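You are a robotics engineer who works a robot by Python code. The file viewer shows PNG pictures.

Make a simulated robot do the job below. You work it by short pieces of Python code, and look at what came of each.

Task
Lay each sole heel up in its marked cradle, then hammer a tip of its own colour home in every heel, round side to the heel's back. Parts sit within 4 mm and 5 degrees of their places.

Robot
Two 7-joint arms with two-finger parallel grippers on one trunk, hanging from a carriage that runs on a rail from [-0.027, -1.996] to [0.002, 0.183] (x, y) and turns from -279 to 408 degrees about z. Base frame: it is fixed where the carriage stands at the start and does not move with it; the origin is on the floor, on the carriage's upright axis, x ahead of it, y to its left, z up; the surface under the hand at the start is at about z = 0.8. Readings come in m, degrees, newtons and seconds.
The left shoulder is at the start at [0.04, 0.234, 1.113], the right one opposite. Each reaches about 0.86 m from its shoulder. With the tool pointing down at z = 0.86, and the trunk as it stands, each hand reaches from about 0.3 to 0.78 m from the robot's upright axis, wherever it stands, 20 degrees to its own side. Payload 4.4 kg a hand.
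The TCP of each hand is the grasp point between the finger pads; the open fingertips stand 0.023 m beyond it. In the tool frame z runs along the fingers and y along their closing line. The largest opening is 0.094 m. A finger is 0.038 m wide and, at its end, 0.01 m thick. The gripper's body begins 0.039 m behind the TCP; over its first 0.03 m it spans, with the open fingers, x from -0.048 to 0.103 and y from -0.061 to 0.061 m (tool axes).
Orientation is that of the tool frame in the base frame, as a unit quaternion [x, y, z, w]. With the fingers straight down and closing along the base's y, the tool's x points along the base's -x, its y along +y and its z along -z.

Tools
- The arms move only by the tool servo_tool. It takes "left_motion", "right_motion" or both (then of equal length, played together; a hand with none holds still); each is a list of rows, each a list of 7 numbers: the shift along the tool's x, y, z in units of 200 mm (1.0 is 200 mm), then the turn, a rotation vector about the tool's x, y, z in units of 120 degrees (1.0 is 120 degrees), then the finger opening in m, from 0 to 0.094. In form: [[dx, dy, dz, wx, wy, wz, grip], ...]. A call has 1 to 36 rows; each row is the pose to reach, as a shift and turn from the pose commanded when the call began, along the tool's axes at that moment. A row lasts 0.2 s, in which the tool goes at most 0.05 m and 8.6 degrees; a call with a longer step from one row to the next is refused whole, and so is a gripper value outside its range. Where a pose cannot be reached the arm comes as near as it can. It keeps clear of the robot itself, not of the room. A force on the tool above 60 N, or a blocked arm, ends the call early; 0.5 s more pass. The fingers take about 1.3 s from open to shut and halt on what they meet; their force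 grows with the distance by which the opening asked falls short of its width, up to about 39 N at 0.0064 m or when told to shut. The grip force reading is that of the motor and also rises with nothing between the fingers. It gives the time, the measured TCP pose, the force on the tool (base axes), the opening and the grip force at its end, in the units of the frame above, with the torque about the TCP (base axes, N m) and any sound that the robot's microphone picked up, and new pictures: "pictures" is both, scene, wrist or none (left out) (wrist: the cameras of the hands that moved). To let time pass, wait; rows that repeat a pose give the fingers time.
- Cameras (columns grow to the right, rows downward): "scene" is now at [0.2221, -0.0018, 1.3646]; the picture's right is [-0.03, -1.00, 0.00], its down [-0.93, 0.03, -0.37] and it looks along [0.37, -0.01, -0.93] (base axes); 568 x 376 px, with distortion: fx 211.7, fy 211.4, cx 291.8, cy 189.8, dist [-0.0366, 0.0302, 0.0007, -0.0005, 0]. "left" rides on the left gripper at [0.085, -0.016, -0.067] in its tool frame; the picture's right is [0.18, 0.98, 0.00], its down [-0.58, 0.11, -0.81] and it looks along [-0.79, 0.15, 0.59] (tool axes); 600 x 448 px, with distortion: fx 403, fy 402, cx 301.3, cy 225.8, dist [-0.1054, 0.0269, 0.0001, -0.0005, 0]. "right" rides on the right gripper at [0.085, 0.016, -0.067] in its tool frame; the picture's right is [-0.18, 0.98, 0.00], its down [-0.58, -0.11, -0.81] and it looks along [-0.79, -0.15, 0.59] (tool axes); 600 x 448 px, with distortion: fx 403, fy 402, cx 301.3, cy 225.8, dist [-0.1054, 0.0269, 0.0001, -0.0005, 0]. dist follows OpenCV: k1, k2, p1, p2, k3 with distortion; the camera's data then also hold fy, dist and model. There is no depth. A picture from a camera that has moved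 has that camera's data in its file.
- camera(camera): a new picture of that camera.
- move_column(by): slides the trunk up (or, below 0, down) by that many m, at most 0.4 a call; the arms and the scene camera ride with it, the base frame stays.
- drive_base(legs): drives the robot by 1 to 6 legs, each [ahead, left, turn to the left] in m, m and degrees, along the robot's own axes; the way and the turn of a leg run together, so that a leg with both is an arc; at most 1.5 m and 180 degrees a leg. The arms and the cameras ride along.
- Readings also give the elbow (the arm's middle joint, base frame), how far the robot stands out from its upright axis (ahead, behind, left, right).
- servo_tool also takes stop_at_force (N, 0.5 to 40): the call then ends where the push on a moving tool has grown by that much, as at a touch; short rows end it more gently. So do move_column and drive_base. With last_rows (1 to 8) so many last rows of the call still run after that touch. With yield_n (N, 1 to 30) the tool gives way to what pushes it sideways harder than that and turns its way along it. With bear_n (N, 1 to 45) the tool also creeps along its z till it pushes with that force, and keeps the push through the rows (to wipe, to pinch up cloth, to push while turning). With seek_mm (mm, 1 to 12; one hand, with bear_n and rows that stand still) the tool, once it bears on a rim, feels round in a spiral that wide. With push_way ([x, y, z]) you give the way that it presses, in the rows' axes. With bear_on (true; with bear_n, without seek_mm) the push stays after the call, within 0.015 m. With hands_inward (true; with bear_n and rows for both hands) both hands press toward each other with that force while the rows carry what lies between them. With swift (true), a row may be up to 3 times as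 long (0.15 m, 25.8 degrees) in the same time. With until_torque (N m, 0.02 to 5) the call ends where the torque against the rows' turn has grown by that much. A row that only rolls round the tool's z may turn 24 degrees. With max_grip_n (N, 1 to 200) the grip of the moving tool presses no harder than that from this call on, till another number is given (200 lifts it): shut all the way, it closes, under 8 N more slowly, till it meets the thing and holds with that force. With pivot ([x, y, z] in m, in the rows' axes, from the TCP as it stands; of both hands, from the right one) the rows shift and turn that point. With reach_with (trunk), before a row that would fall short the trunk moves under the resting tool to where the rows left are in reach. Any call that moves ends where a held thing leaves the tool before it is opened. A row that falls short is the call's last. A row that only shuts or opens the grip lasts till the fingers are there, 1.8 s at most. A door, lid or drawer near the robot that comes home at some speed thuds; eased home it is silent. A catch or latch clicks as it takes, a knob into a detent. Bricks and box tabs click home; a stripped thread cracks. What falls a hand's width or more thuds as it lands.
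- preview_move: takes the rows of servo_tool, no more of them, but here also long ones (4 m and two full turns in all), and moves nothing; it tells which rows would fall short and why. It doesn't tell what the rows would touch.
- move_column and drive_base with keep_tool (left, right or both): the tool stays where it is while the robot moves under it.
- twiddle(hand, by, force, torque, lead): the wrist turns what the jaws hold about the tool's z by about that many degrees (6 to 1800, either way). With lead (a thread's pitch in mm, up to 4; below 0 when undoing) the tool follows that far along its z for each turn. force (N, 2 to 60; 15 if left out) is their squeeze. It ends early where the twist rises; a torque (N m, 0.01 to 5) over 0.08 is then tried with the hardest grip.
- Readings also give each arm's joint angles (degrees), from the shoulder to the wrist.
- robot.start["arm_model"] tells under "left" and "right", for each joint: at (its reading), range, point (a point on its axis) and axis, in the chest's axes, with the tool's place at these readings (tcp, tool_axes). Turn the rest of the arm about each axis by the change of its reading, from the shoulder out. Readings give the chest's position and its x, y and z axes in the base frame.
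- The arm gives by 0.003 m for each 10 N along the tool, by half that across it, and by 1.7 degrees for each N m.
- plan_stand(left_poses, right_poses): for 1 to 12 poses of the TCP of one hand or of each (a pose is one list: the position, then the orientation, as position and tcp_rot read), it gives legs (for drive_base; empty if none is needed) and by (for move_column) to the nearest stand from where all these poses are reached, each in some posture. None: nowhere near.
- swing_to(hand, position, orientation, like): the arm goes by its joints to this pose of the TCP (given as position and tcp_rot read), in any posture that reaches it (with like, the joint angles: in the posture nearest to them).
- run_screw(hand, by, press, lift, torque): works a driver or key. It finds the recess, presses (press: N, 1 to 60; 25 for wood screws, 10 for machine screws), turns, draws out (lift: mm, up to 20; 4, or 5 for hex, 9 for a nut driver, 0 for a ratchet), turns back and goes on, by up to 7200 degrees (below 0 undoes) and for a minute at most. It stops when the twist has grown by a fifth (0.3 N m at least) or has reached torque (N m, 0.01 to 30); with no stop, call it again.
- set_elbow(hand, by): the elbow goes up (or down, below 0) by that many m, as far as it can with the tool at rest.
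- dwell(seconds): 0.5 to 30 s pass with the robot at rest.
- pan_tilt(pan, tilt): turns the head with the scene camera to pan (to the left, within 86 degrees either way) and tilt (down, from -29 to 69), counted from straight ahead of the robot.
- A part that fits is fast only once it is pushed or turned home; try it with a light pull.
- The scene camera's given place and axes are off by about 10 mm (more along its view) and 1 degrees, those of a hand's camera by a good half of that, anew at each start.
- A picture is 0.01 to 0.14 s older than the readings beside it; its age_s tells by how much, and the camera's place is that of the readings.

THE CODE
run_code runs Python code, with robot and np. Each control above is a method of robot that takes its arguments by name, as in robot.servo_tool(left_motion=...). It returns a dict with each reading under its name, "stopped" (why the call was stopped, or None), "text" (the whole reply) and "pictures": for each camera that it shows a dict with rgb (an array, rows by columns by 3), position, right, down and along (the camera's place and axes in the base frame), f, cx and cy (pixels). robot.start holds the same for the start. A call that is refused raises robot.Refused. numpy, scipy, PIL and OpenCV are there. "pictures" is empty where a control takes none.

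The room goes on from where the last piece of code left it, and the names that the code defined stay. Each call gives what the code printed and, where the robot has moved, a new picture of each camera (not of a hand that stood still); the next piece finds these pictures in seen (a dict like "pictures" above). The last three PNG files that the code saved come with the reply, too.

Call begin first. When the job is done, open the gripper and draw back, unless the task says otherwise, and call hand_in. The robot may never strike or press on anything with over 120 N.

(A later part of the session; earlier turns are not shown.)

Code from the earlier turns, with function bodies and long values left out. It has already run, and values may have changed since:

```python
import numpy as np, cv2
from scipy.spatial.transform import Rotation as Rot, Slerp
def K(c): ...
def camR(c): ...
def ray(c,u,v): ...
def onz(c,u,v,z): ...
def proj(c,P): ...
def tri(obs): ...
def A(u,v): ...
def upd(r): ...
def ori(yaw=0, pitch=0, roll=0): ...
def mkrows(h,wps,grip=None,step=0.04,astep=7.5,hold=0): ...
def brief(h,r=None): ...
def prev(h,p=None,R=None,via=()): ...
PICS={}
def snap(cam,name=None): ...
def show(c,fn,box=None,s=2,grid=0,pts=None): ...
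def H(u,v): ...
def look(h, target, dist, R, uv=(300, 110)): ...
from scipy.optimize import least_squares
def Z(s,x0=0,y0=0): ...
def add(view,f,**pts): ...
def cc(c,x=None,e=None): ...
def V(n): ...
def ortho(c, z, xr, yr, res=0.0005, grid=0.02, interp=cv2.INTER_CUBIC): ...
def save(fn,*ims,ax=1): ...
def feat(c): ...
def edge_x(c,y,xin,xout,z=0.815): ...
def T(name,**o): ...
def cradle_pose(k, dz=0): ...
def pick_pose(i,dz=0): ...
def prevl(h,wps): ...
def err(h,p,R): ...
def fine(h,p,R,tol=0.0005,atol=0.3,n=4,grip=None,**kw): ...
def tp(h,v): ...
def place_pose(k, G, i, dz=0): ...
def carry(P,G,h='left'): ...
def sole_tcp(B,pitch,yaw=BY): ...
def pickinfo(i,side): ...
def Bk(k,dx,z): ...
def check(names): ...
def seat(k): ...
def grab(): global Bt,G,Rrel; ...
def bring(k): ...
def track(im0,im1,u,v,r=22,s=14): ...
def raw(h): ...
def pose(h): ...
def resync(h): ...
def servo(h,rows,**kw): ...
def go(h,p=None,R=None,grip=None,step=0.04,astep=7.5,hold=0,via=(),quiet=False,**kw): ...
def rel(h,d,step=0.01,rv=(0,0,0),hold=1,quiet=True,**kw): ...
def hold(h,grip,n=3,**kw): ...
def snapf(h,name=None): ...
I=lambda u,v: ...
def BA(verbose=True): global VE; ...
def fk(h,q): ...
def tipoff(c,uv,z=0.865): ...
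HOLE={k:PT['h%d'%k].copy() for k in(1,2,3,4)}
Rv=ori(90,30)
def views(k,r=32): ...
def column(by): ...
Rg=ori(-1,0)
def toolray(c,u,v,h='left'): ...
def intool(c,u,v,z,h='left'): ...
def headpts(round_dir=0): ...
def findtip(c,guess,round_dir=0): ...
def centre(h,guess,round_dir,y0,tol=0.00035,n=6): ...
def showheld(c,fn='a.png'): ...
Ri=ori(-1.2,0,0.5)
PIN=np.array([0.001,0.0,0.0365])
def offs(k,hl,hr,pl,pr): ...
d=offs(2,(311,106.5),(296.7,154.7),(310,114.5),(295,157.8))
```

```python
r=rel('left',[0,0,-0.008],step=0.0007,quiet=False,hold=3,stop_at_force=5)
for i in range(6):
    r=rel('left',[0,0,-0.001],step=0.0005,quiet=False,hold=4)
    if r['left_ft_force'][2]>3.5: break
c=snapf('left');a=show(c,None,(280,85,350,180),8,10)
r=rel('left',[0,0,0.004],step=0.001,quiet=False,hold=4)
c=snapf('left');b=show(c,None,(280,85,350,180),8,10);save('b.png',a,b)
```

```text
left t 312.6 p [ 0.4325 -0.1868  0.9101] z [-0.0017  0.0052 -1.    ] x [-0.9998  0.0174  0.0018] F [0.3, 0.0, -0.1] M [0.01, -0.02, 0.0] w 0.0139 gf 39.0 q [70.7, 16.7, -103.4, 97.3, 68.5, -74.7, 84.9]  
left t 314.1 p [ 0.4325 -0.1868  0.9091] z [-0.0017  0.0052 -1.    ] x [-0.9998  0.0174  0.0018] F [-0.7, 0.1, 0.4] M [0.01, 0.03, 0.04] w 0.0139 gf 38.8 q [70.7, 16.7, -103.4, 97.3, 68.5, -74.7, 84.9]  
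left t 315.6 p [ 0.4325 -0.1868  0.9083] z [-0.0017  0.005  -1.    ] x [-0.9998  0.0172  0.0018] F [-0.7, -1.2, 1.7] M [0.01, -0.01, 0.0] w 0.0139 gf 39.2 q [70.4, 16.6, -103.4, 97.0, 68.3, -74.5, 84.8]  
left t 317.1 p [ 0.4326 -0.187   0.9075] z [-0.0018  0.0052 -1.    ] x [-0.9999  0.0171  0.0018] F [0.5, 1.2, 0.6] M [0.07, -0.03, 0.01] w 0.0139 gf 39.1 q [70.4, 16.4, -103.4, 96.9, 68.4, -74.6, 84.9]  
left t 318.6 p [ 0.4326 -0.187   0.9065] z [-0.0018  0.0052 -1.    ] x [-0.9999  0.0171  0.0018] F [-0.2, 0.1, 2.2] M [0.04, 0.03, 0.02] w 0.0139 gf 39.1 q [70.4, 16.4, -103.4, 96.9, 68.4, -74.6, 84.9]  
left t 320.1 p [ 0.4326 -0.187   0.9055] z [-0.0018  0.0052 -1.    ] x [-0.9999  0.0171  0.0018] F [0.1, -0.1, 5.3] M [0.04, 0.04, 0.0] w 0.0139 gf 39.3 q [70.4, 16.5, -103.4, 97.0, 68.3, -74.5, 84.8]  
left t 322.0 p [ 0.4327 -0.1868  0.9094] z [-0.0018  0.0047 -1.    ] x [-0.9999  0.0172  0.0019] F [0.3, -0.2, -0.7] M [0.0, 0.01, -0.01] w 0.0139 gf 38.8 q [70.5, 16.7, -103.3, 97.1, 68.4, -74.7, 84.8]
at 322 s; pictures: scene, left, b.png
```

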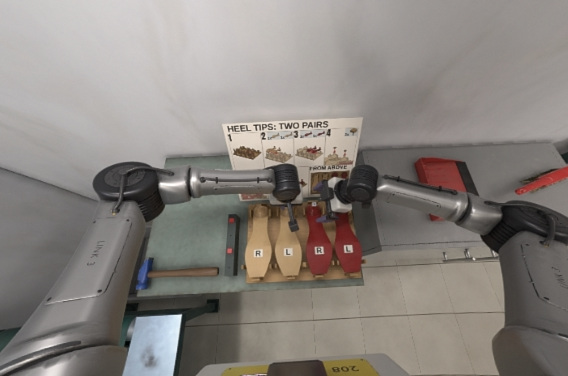

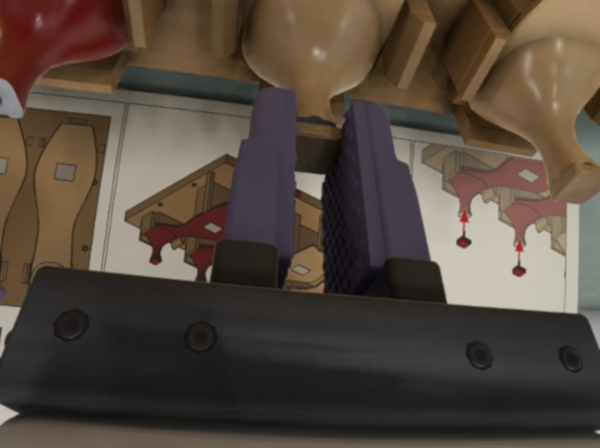

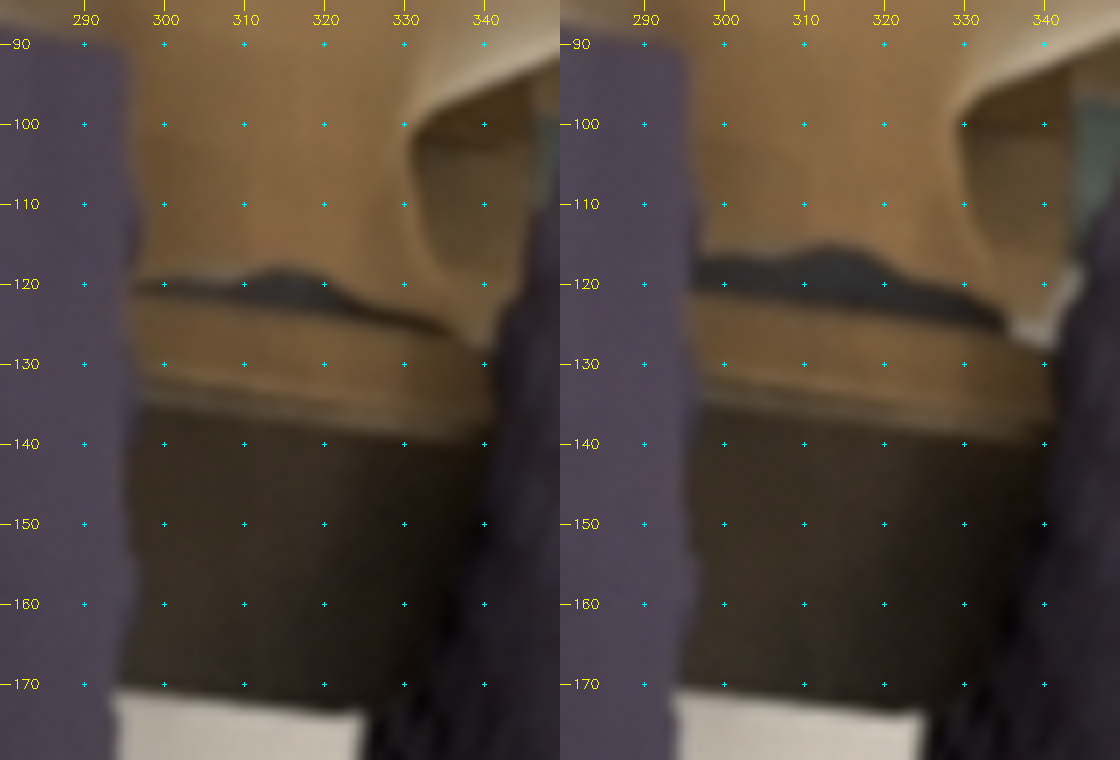

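```python
r=rel('left',[0,0,-0.002],step=0.0005,quiet=False,hold=4)
hold('left',0.03,4)
c=snapf('left');a=show(c,None,(275,85,355,180),8,10)
rel('left',[0,0,0.03],step=0.005,quiet=False)
c=snapf('right','I1');b=show(c,None,(262,110,342,205),8,10);save('a.png',a,b)
```

```text
left t 323.9 p [ 0.4328 -0.1868  0.9077] z [-0.0018  0.0043 -1.    ] x [-0.9998  0.0173  0.0019] F [0.0, 0.6, 3.2] M [0.03, 0.01, 0.03] w 0.0139 gf 39.2 q [70.3, 16.5, -103.3, 96.9, 68.3, -74.6, 84.8]  
left t 325.5 p [ 0.433  -0.1867  0.9077] z [-0.0018  0.004  -1.    ] x [-0.9998  0.0174  0.0019] F [-0.4, 0.2, 1.0] M [-0.03, 0.03, 0.02] w 0.0297 gf 0.1 q [70.3, 16.5, -103.3, 96.8, 68.2, -74.6, 84.7]  
left t 327.2 p [ 0.4329 -0.1868  0.9378] z [-0.0016  0.0037 -1.    ] x [-0.9998  0.0175  0.0016] F [-0.2, -0.5, -0.3] M [-0.01, 0.0, -0.02] w 0.0297 gf 0.1 q [72.5, 17.5, -101.5, 100.2, 70.2, -77.3, 85.8]
at 327 s; pictures: scene, left, a.png
```

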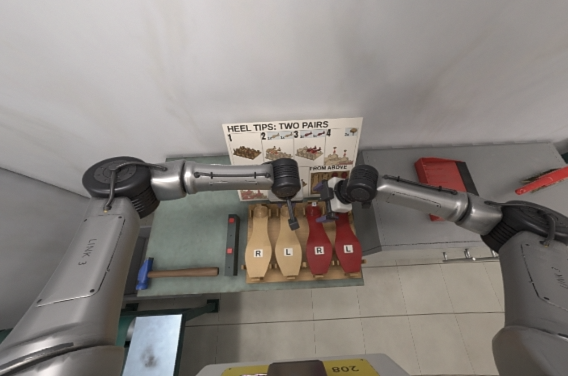

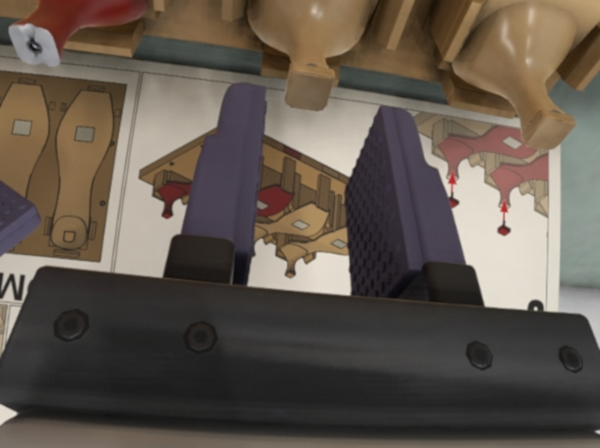

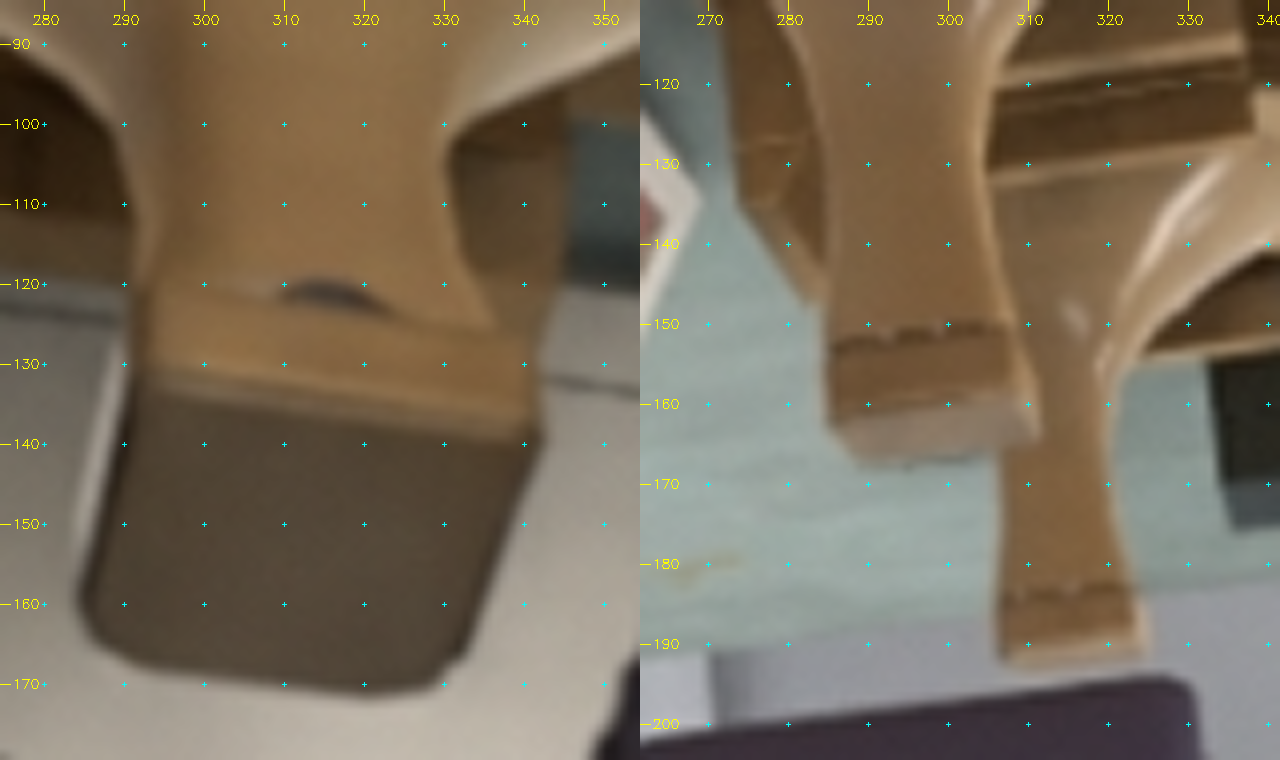

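```python
go('right',[0.40,-0.45,1.03],ori(90,15),via=[([0.415,-0.31,0.98],Rv)],quiet=True)
go('left',[0.38,0.05,1.0],ori(0,-10),grip=0.094,via=[([0.42,-0.17,0.99],Ri)],quiet=True)
for n,t,d,R in [('M1',[0.24,0.27,0.815],0.21,ori(0,-40)),('M2',[0.24,0.27,0.815],0.20,ori(-90,-5)),('M3',[0.24,0.13,0.815],0.21,ori(-90,-30))]:
    p=look('left',t,d,R,(300,130));print(p)
    r=prev('left',p,R)
    if 'every row' not in r['text']: continue
    go('left',p,R,hold=1); snap('left',n)
for n,f in zip(['M1','M2','M3'],'abc'):
    if n in PICS: show(PICS[n],f+'.png',(100,0,500,300),3.5,20)
```

```text
[0.2628 0.2614 0.9199]
every row is in reach
left t 333.0 p [0.2628 0.2609 0.9201] z [-0.6434 -0.0009 -0.7655] x [-0.7655 -0.0004  0.6434] F [0.2, -0.1, -0.4] M [0.01, 0.01, 0.01] w 0.0937 gf 0.1 q [67.4, 75.3, -108.6, 106.5, 93.9, -86.9, 30.6]  
[0.2326 0.3058 0.9058]
every row is in reach
left t 336.2 p [0.233  0.3056 0.906 ] z [ 0.0005  0.0878 -0.9961] x [0.0005 0.9961 0.0878] F [0.6, -0.6, 0.3] M [0.0, -0.02, -0.01] w 0.0937 gf 0.0 q [60.5, 94.9, -109.1, 123.2, 55.4, -52.8, -47.8]  
[0.2314 0.1258 0.9222]
every row is in reach
left t 337.8 p [0.2324 0.1262 0.9225] z [ 0.0005  0.5012 -0.8653] x [-0.0001  0.8653  0.5012] F [-1.1, -0.4, -0.6] M [0.05, 0.03, -0.02] w 0.0937 gf 0.0 q [57.0, 59.9, -109.8, 139.4, 40.7, -104.8, 0.0]
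at 338 s; pictures: scene, right, left, a.png, b.png, c.png
```

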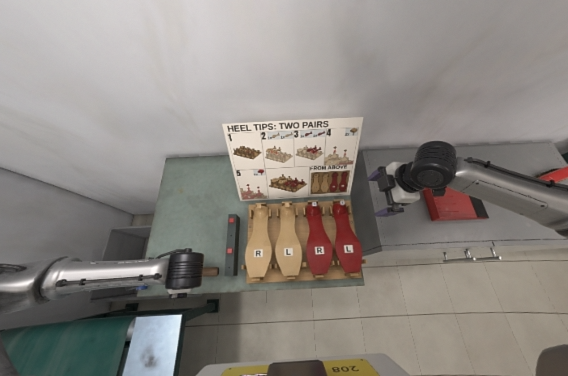

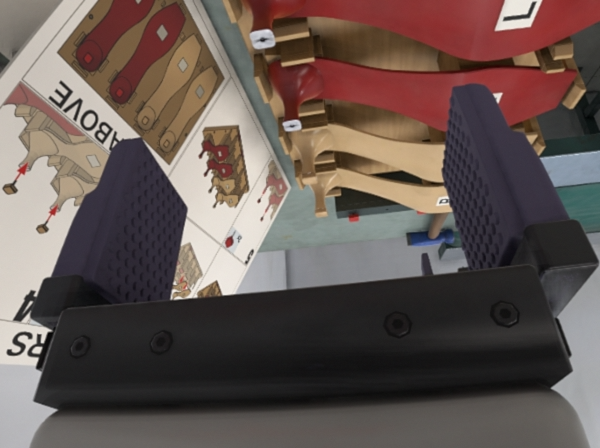

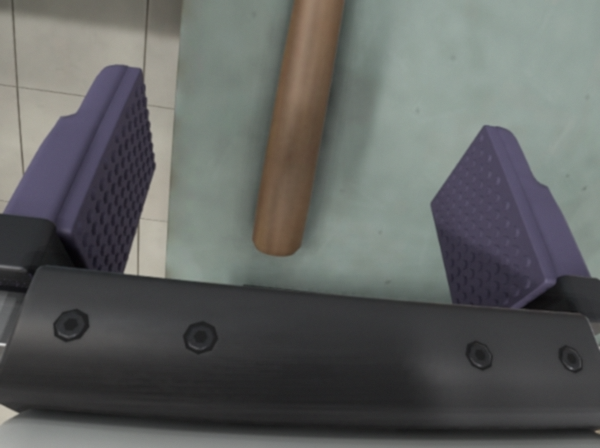

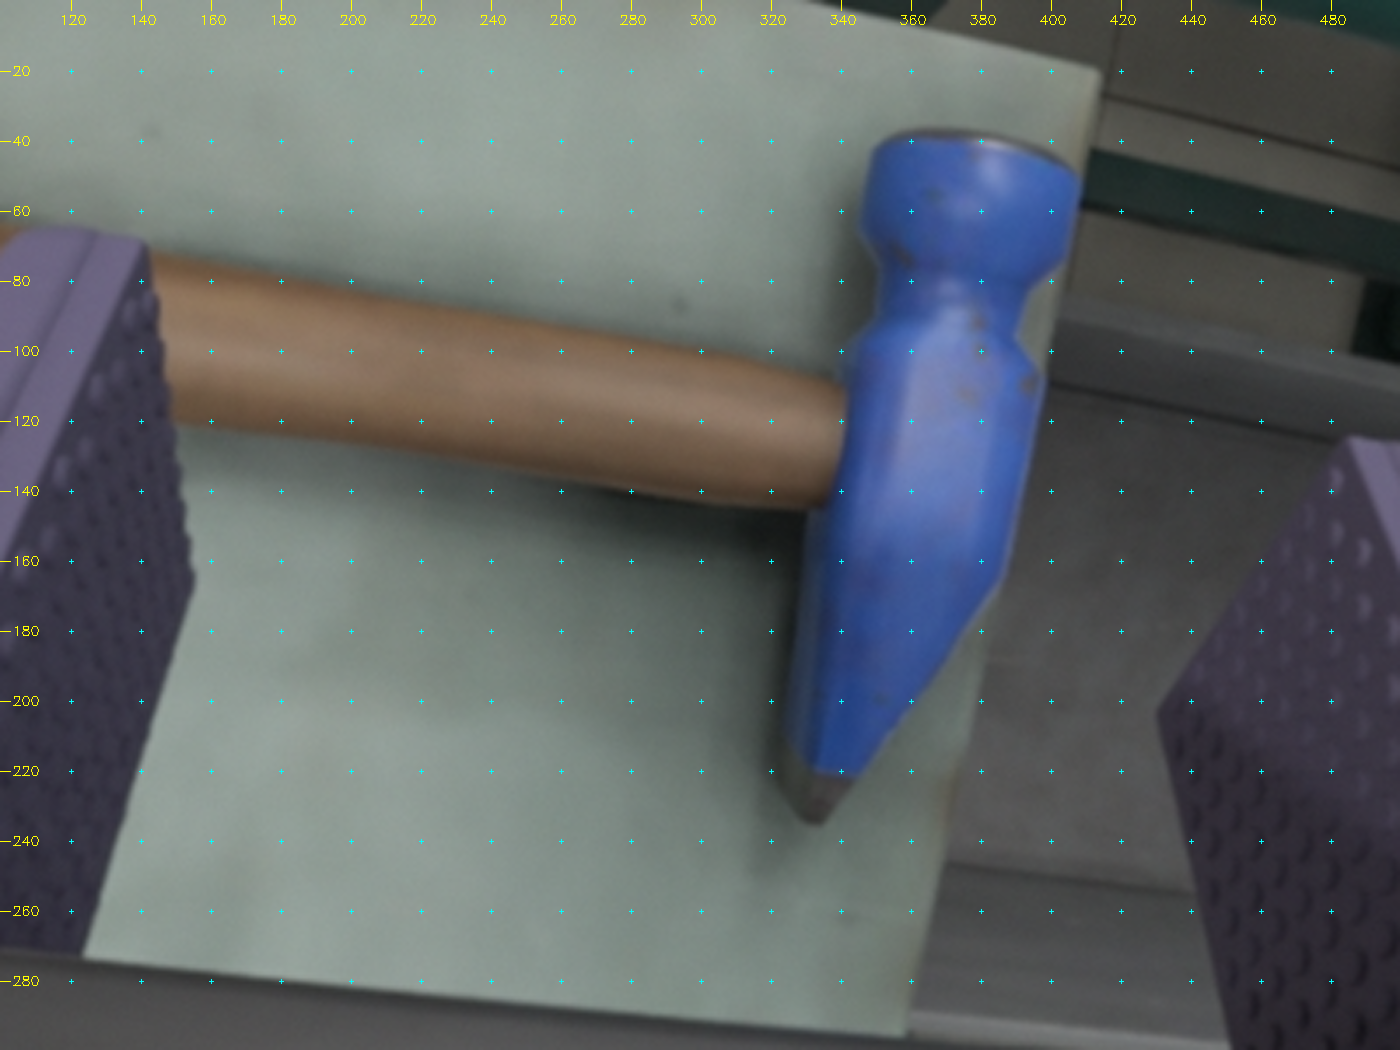

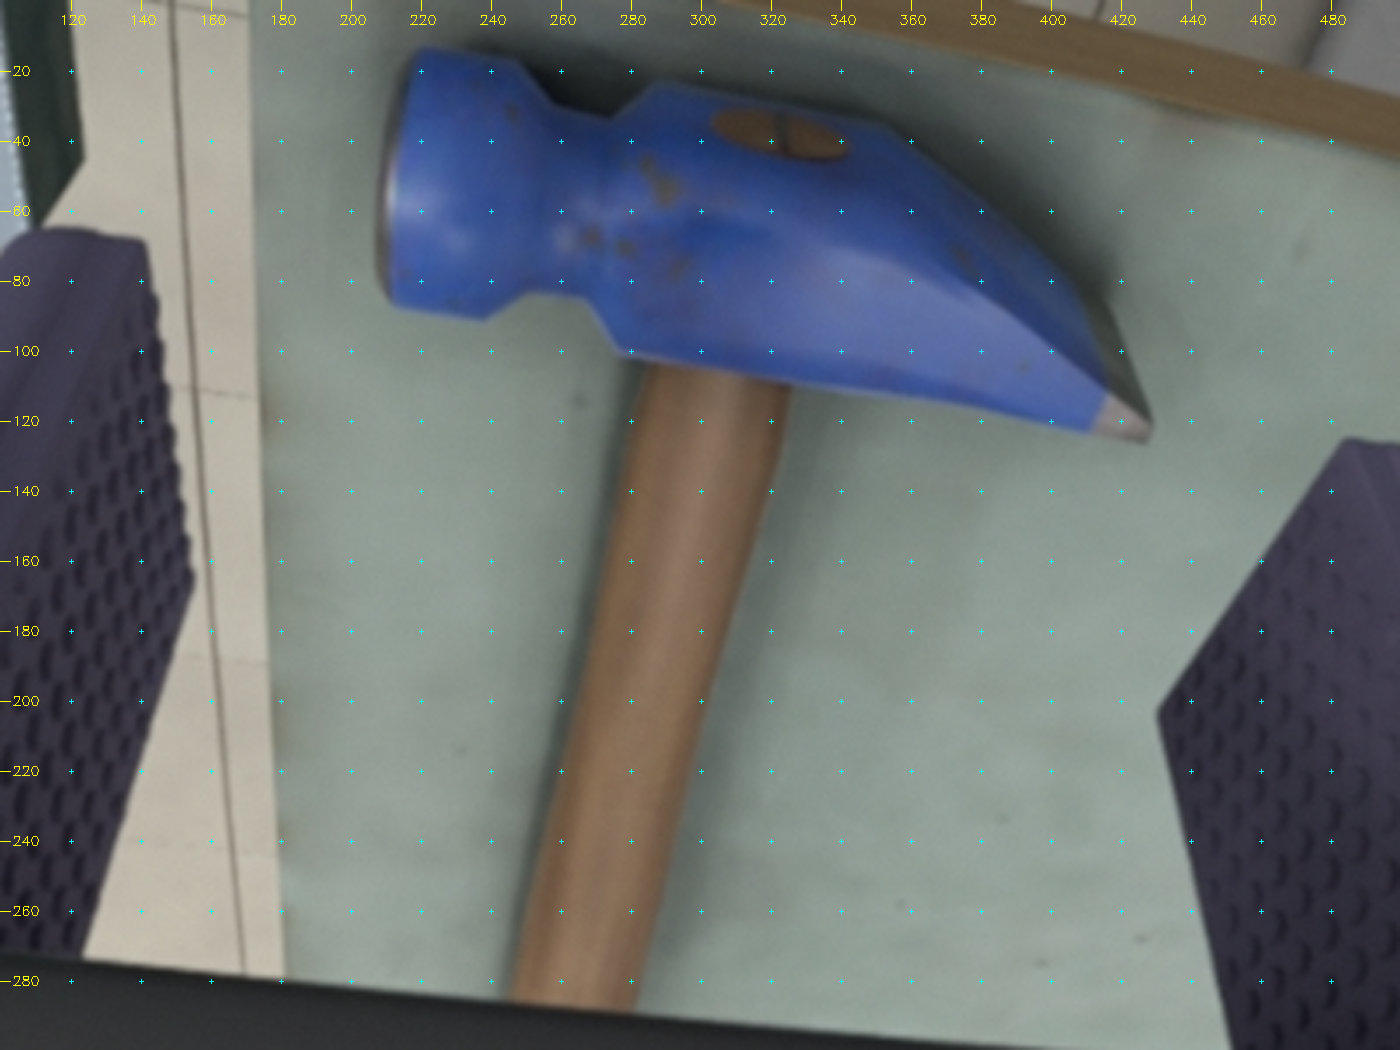

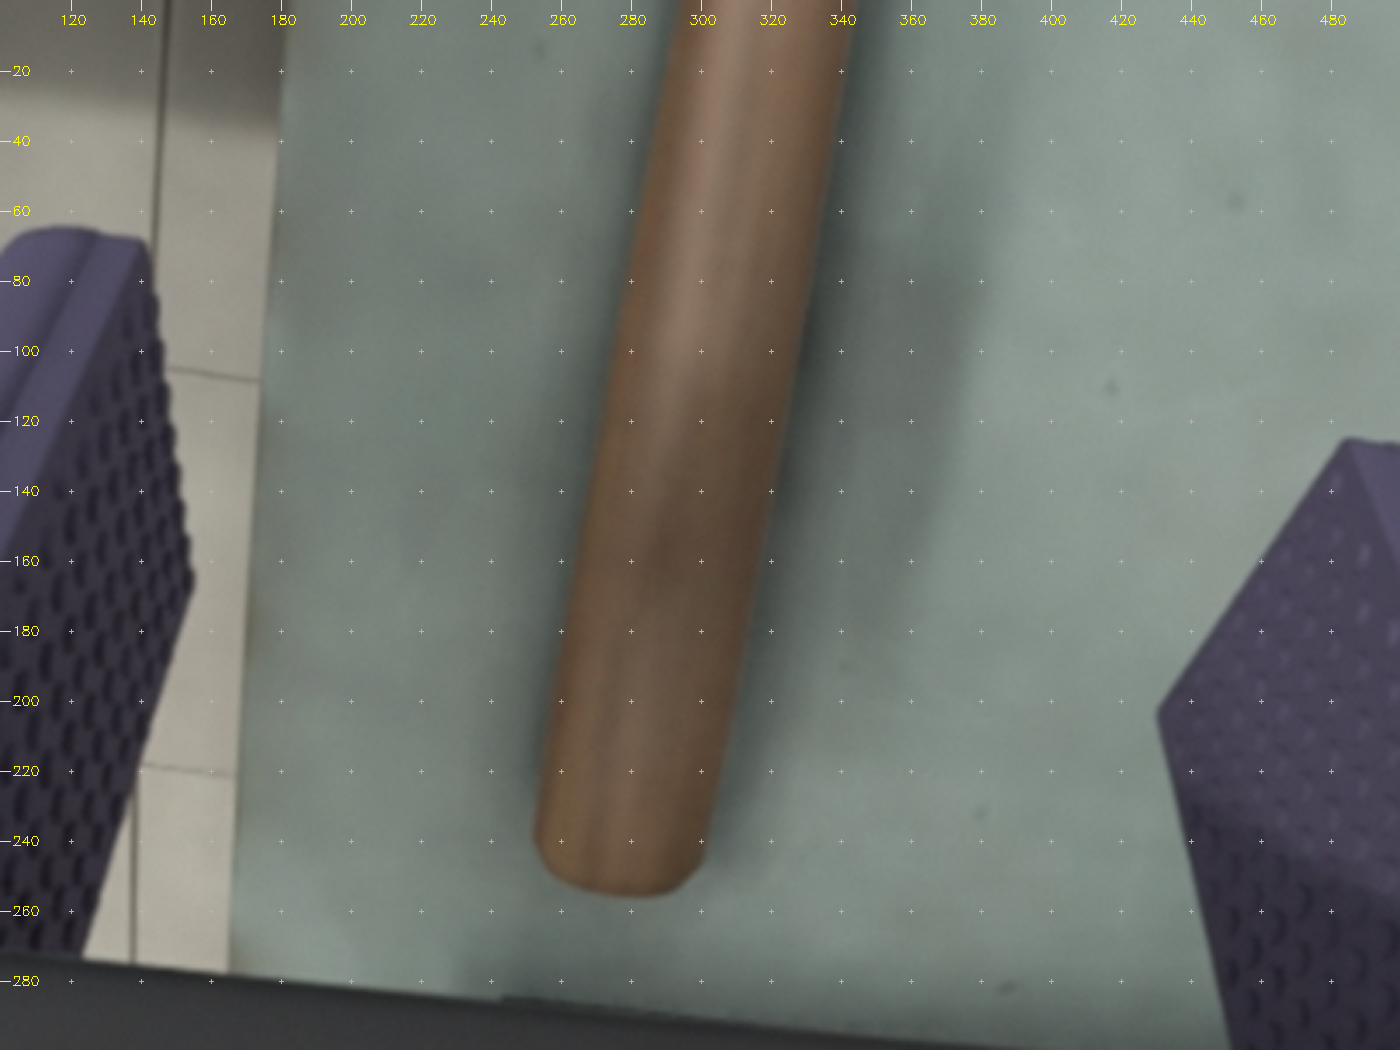

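```python
R=ori(-160,10);p=look('left',[0.245,0.19,0.812],0.24,R,(300,150));print(p)
r=prev('left',p,R,via=[([0.28,0.15,0.95],ori(-100,-10))])
if 'every row' in r['text']:
    go('left',p,R,hold=1,via=[([0.28,0.15,0.95],ori(-100,-10))]); snap('left','M4');show(PICS['M4'],'b.png',(0,0,600,300),2.5,20)
save('a.png',ortho(V('M1'),0.814,(0.18,0.31),(0.04,0.33),0.0003,0.01),ortho(V('M3'),0.812,(0.21,0.28),(0.04,0.33),0.0003,0.01),ortho(V('E3'),0.813,(0.18,0.31),(0.04,0.33),0.0003,0.01),ax=0)
```

```text
[0.33   0.2355 0.907 ]
every row is in reach
left t 340.8 p [0.3295 0.2353 0.9065] z [-0.1631 -0.0606 -0.9847] x [ 0.9254  0.3367 -0.174 ] F [0.3, -0.9, 0.7] M [-0.02, 0.01, -0.01] w 0.0937 gf 0.1 q [71.3, 77.9, -109.8, 113.0, 79.2, -62.3, -123.0]
at 341 s; pictures: scene, left, b.png, a.png
```

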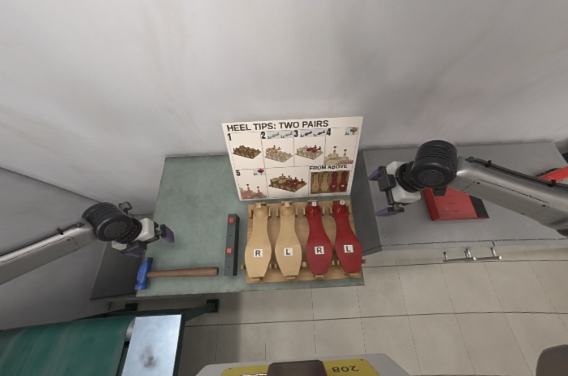

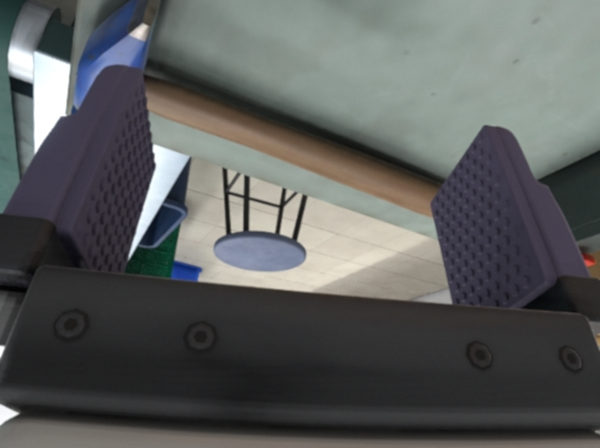

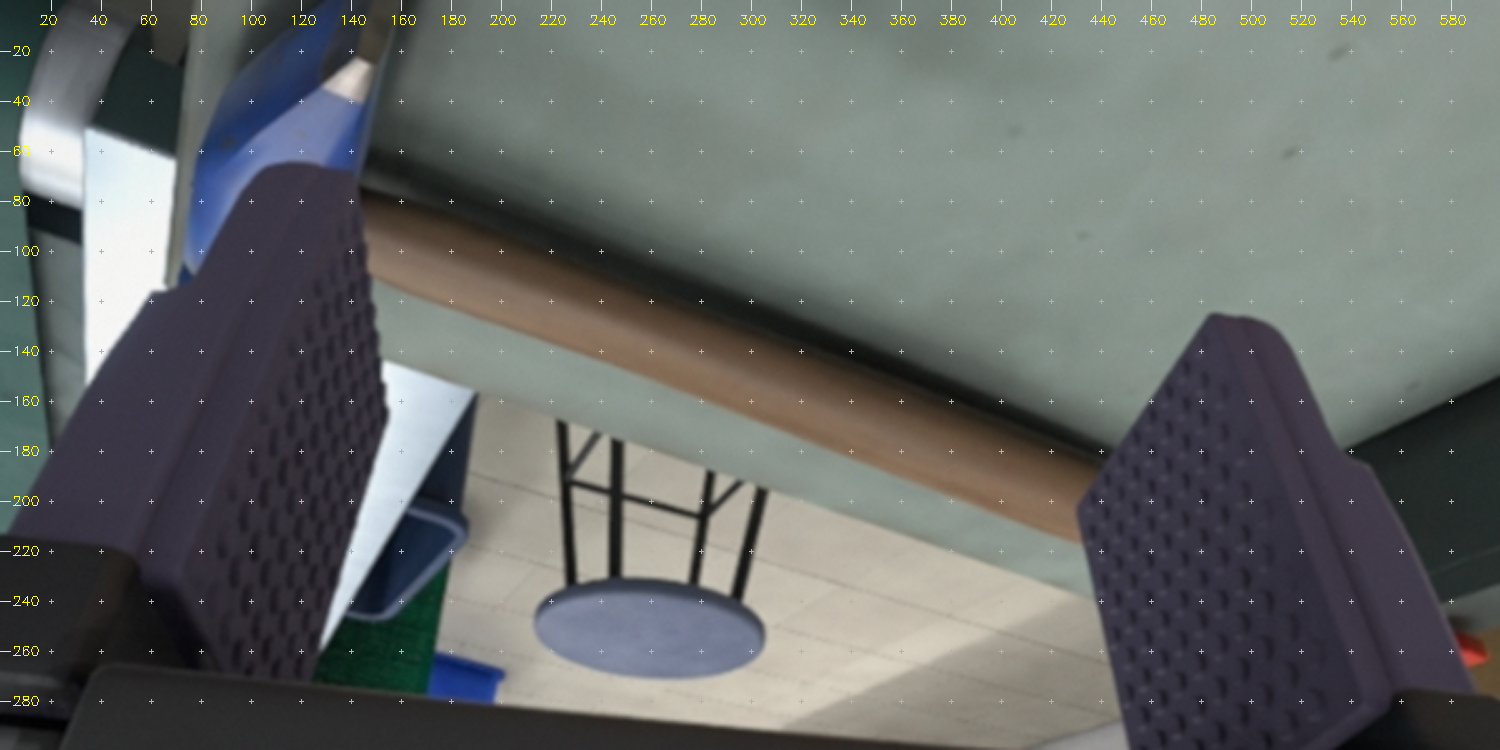

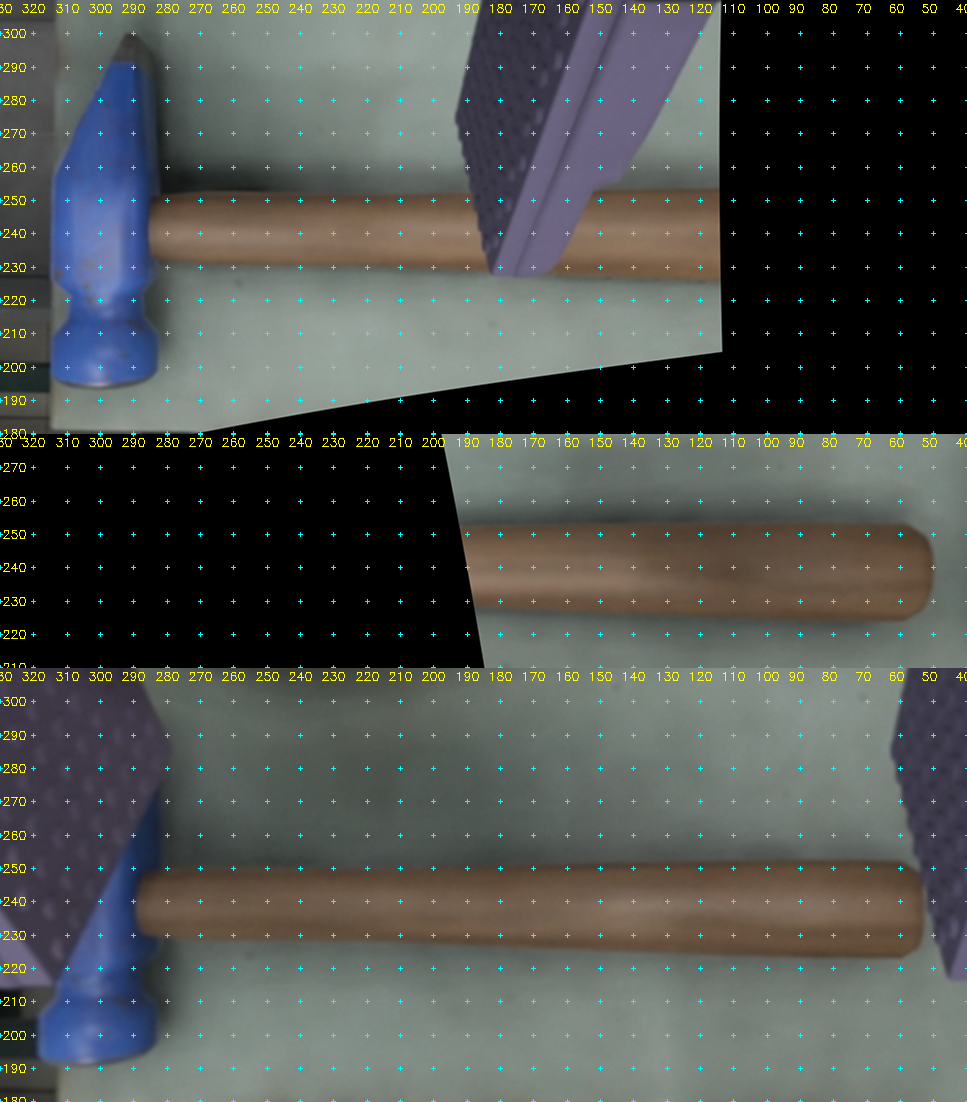

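```python
def frame(hx,hy): 
    hx=np.array(hx,float);hy=np.array(hy,float);return Rot.from_matrix(np.array([hx,hy,np.cross(hx,hy)]).T)
H0=(np.array([0.2408,0.299,0.8148]),Rot.from_euler('z',-0.5,degrees=True)*Rot.from_euler('x',1.0,degrees=True)*frame([-1,0,0],[0,1,0]))
def toolR(x,z): x=np.array(x,float);z=np.array(z,float);return Rot.from_matrix(np.array([x,np.cross(z,x),z]).T)
PHI=np.radians(30)
GL=(np.array([0,-0.056,-0.0105]),toolR([0,1,0],[0,0,1]))
zr=np.array([np.sin(PHI),0,np.cos(PHI)]);GRt=(np.array([0,-0.155,0])-0.007*zr,toolR([0,-1,0],zr))
def comp(Hp,G): return Hp[0]+Hp[1].apply(G[0]),Hp[1]*G[1]
def Hpose(p,roll,psi=0): # roll 0: on its side, 90: face down
    return np.array(p,float),Rot.from_euler('z',-psi,degrees=True)*Rot.from_euler('y',-roll,degrees=True)*frame([-1,0,0],[0,1,0])
def strike(k,h=0,psi=12): return Hpose(HOLE[k]+[0,0,0.005+0.0455+h],90,psi)
print(comp(H0,GL)[0],comp(H0,GL)[1].apply([0,0,1]))
for roll in (30,45,60):
    Hh=Hpose([0.42,-0.08,1.06],roll)
    pl,Rl=comp(H0,GL)
    prevl('left',[(pl+[0,0,0.08],Rl),(pl,Rl),(pl+[0,0,0.2],Rl),comp(Hh,GL)])
    prevl('right',[comp(Hh,GRt),comp(strike(1,0.1),GRt),comp(strike(1),GRt),comp(strike(2),GRt),comp(strike(3),GRt),comp(strike(4),GRt),comp(strike(4,0.1),GRt)])
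```

```text
[0.2403 0.2428 0.8243] [ 0.0002  0.0175 -0.9998]
left left hand would fall short: row 4 (row 4: joint 4 at its end (1 is at the shoulder); short by 0.358 m and 27.0 degrees; another posture of the arm reaches the last pose; with reach_with the robot looks for a place from which the rows are in reach)
right every row is in reach
left left hand would fall short: row 4 (row 4: joint 4 at its end (1 is at the shoulder); short by 0.367 m and 42.0 degrees; another posture of the arm reaches the last pose; with reach_with the robot looks for a place from which the rows are in reach)
right every row is in reach
left left hand would fall short: row 4 (row 4: joint 4 at its end (1 is at the shoulder); short by 0.371 m and 57.0 degrees; another posture of the arm reaches the last pose; with reach_with the robot looks for a place from which the rows are in reach)
right every row is in reach
at 341 s; pictures: scene
```

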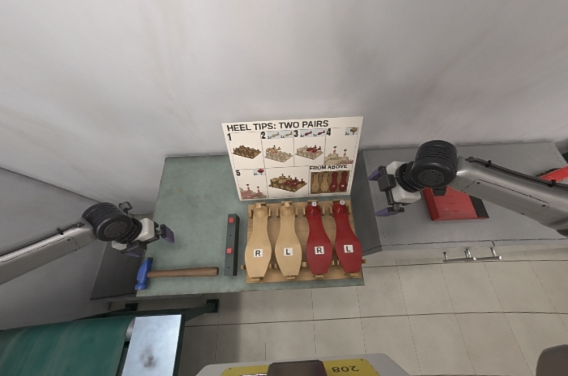

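```python
pl,Rl=comp(H0,GL)
go('left',pl+[0,0,0.07],Rl,grip=0.05,via=[([0.30,0.24,0.92],ori(-130,5))],hold=1)
go('left',pl+[0,0,0.03],Rl,step=0.01,hold=1)
c=snapf('left');show(c,'a.png',(100,0,500,300),3,20,pts=proj(c,[H0[0]+H0[1].apply([0,-y,0]) for y in(0.04,0.056,0.1,0.15,0.2)]))
go('left',pl,Rl,step=0.003,hold=2,stop_at_force=4)
hold('left',0.0,8,max_grip_n=200)
GLm=(H0[1].inv().apply(pose('left')[0]-H0[0]),H0[1].inv()*pose('left')[1]);print(GLm[0])
rel('left',[0,0,0.04],step=0.005,quiet=False)
r=upd(robot.dwell(seconds=1.5));print(r['left_ft_force'],r['left_moment'])
```

```text
left t 343.5 p [0.2405 0.2428 0.895 ] z [-0.0003  0.0168 -0.9999] x [0.0086 0.9998 0.0168] F [-0.6, 0.5, 0.1] M [0.02, 0.04, 0.0] w 0.0496 gf 0.2 q [60.4, 89.0, -110.4, 127.3, 53.0, -53.7, -38.9]  
left t 344.8 p [0.2398 0.2426 0.8541] z [-0.0002  0.017  -0.9999] x [0.0087 0.9998 0.017 ] F [-0.3, -0.9, 0.5] M [-0.01, 0.0, 0.02] w 0.0496 gf 0.2 q [56.4, 84.0, -112.2, 121.9, 48.7, -48.8, -35.2]  
left t 347.3 p [0.2401 0.2432 0.8244] z [-0.0001  0.0171 -0.9999] x [0.0087 0.9998 0.0171] F [-0.3, -0.3, -0.5] M [-0.02, 0.03, 0.02] w 0.0496 gf 0.0 q [56.3, 80.1, -116.0, 117.3, 46.1, -45.1, -32.2]  
left t 349.9 p [0.2401 0.2432 0.8244] z [-0.0001  0.0171 -0.9999] x [0.0087 0.9998 0.0171] F [-0.9, 0.3, -0.3] M [0.03, -0.05, 0.03] w 0.0224 gf 39.2 q [56.3, 80.1, -116.0, 117.4, 46.1, -45.2, -32.3]  
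[ 0.0002 -0.0557 -0.0105]
left t 352.1 p [0.2401 0.2428 0.8642] z [ 0.0008  0.0171 -0.9999] x [0.0091 0.9998 0.0171] F [0.3, 0.5, -4.7] M [-0.17, -0.02, -0.03] w 0.022 gf 39.1 q [58.8, 85.0, -113.5, 123.3, 48.8, -49.7, -35.2]  
[0.1, 0.5, -4.9] [-0.16, 0.0, -0.01]
at 354 s; pictures: scene, left, a.png
```

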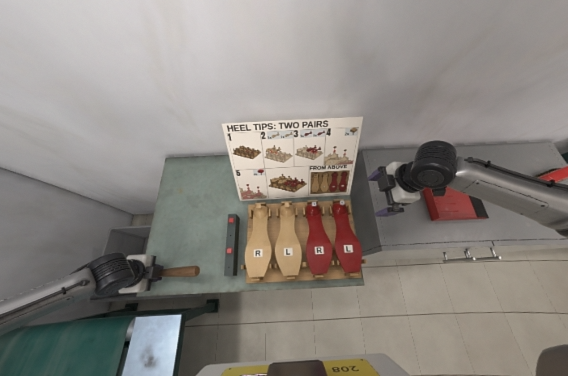

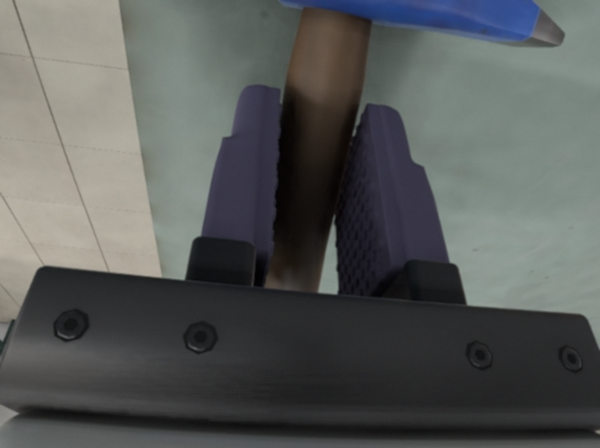

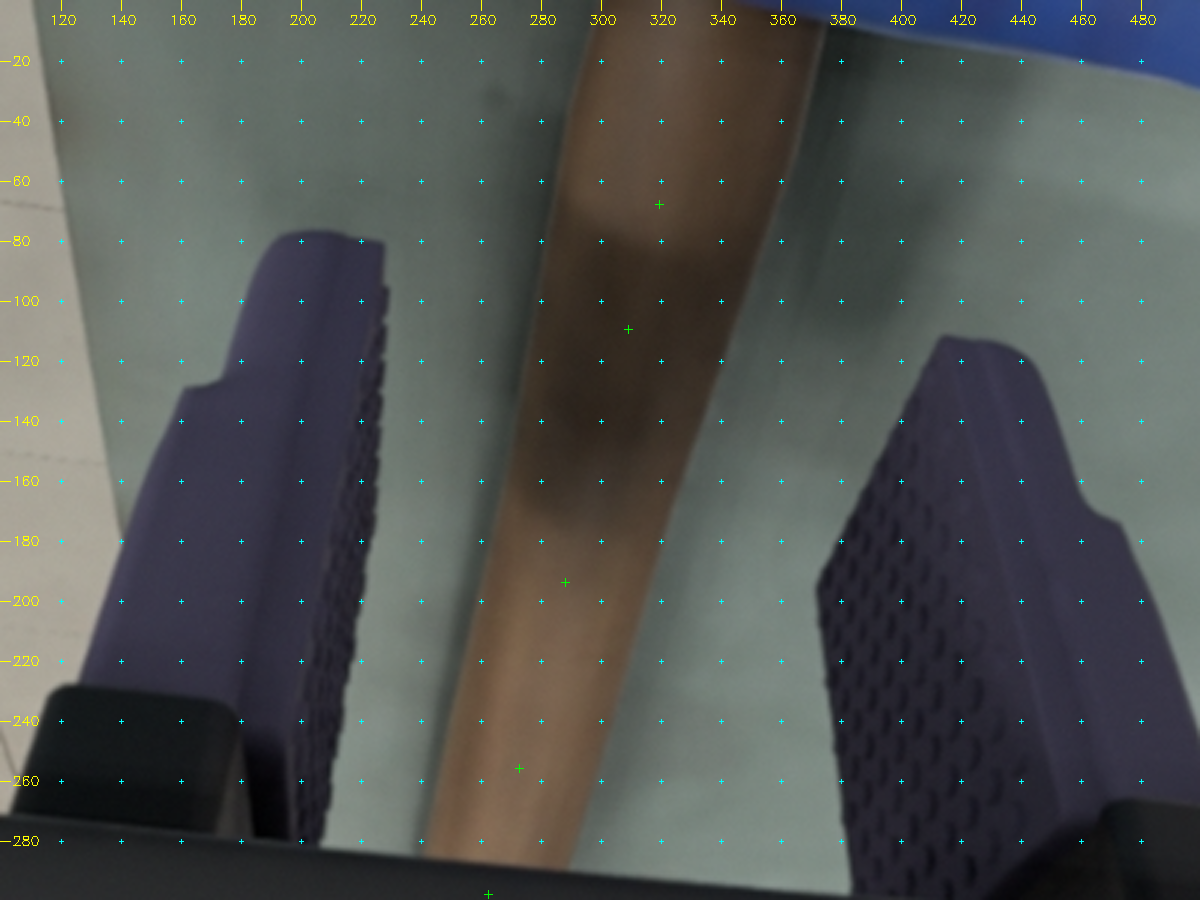

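```python
def Hnow(h,G):
    p,R=pose(h); RH=R*G[1].inv(); return p-RH.apply(G[0]),RH
HPTS=np.array([[0,0,0],[0.0455,0,0],[-0.058,-0.008,0],[0,-0.015,0],[0,-0.1,0],[0,-0.155,0],[0,-0.2,0],[0,-0.249,0]])
def hpts(Hp,P=HPTS): return Hp[0]+Hp[1].apply(P)
Hn=Hnow('left',GLm)
s=cc(snap('scene'));show(s,'a.png',(90,220,240,320),8,10,pts=proj(s,hpts(Hn)))
c=snapf('left');show(c,'b.png',(150,0,600,300),3,20,pts=proj(c,hpts(Hn)))
```

```text
at 354 s; pictures: a.png, b.png
```

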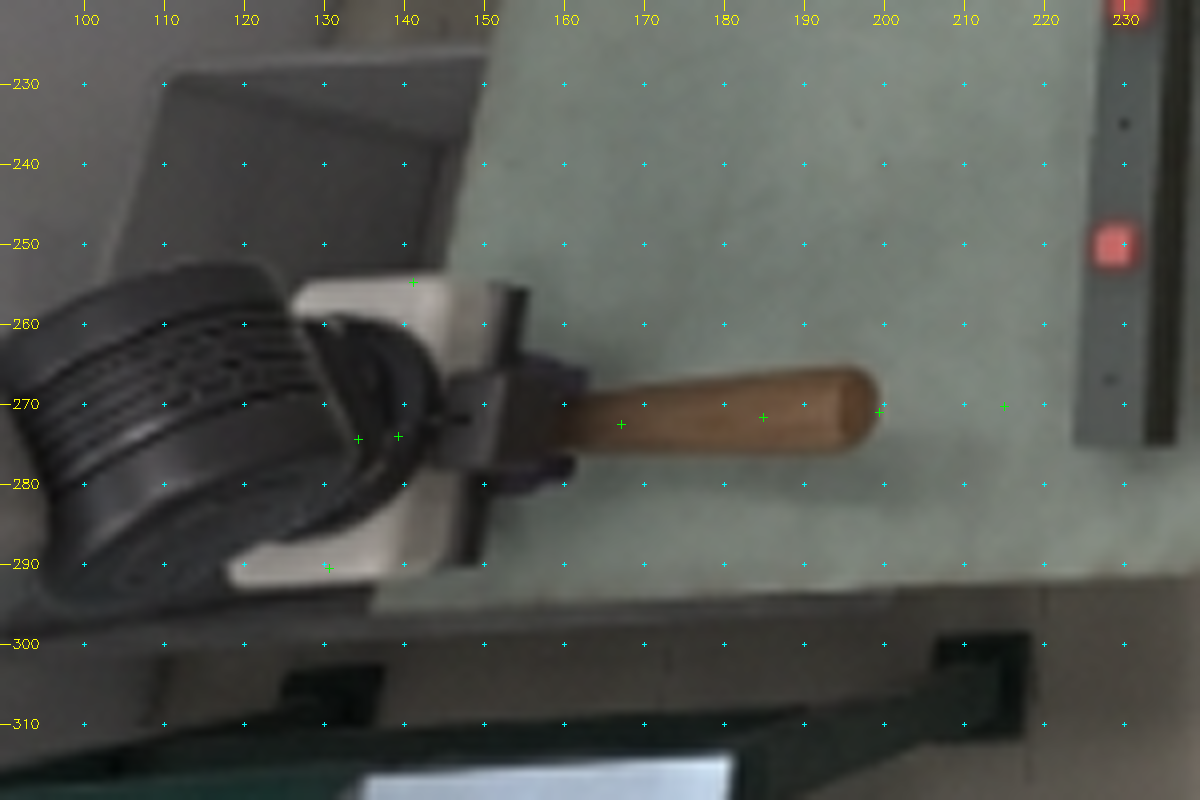

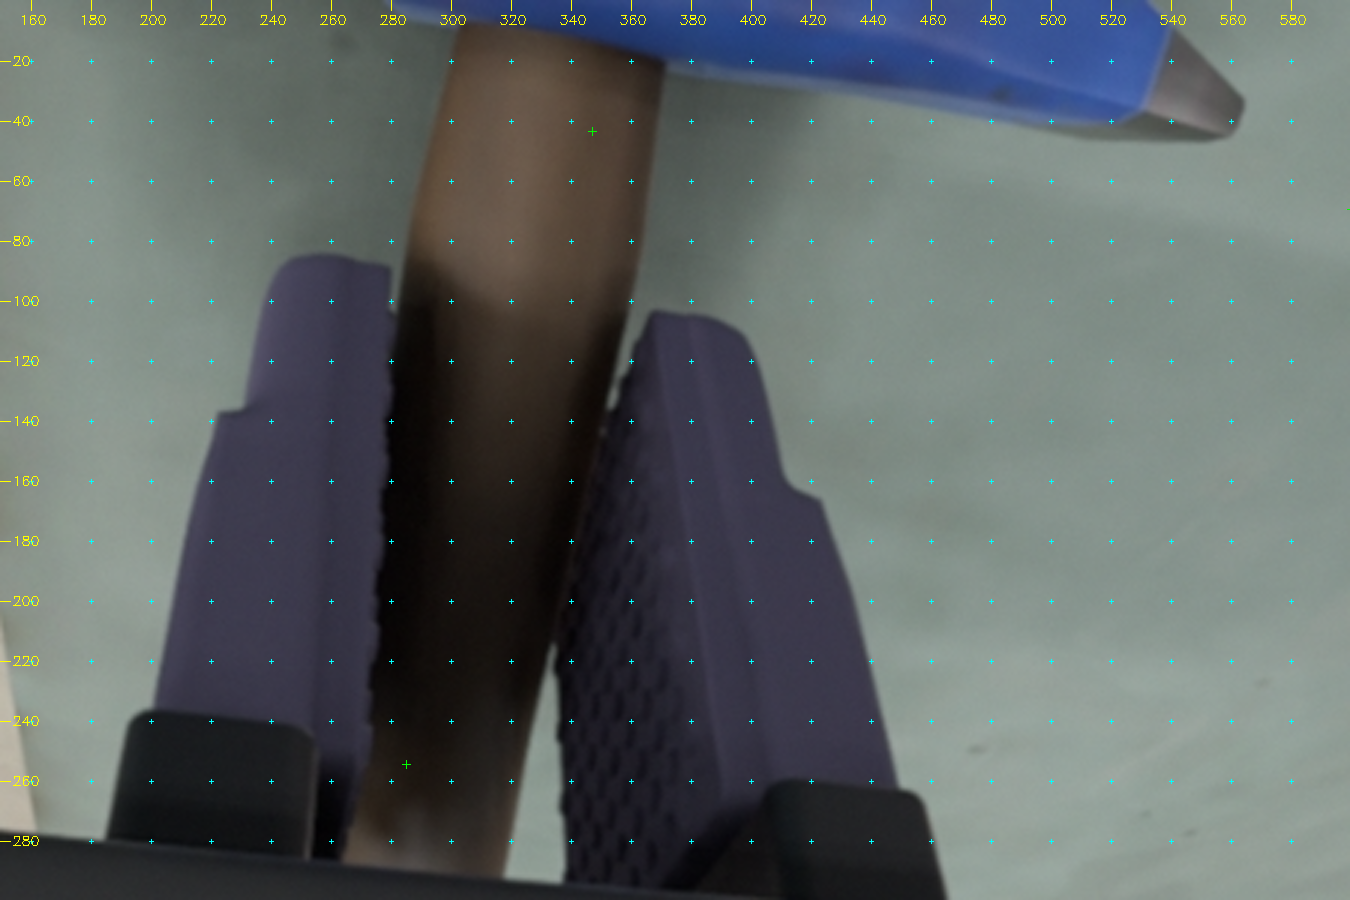

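```python
for i in range(4):
    rel('left',[0,0,-0.01],step=0.002,quiet=False,hold=2,stop_at_force=12)
print(pose('left')[0]-pl)
s=cc(snap('scene'));show(s,'a.png',(90,220,240,320),8,10,pts=proj(s,hpts(H0)))
```

```text
left t 355.4 p [0.2402 0.2424 0.8545] z [ 0.0003  0.0183 -0.9998] x [0.009  0.9998 0.0183] F [2.1, -2.7, 4.2] M [0.08, 0.32, 0.02] w 0.022 gf 38.9 q [58.1, 83.7, -113.7, 122.2, 48.5, -49.7, -34.4]  
left t 357.2 p [0.2401 0.2424 0.8446] z [-0.0003  0.0199 -0.9998] x [0.009  0.9998 0.0199] F [0.3, -2.0, 3.9] M [0.17, 0.3, 0.01] w 0.022 gf 39.2 q [57.0, 82.5, -114.0, 120.8, 47.4, -48.7, -33.4]  
left t 359.0 p [0.2399 0.2423 0.8348] z [-0.0011  0.0211 -0.9998] x [0.0085 0.9997 0.0211] F [-0.8, -1.7, 1.0] M [0.08, 0.31, 0.13] w 0.022 gf 38.9 q [56.0, 81.2, -114.2, 119.1, 46.8, -47.4, -32.6]  
left t 360.8 p [0.2399 0.2424 0.8251] z [-0.0015  0.0219 -0.9998] x [0.0081 0.9997 0.0219] F [-0.1, -2.8, 3.9] M [0.07, 0.29, 0.14] w 0.0219 gf 38.2 q [55.2, 80.2, -114.4, 117.8, 46.2, -46.3, -32.1]  
[-0.0004 -0.0004  0.0008]
at 361 s; pictures: scene, left, a.png
```

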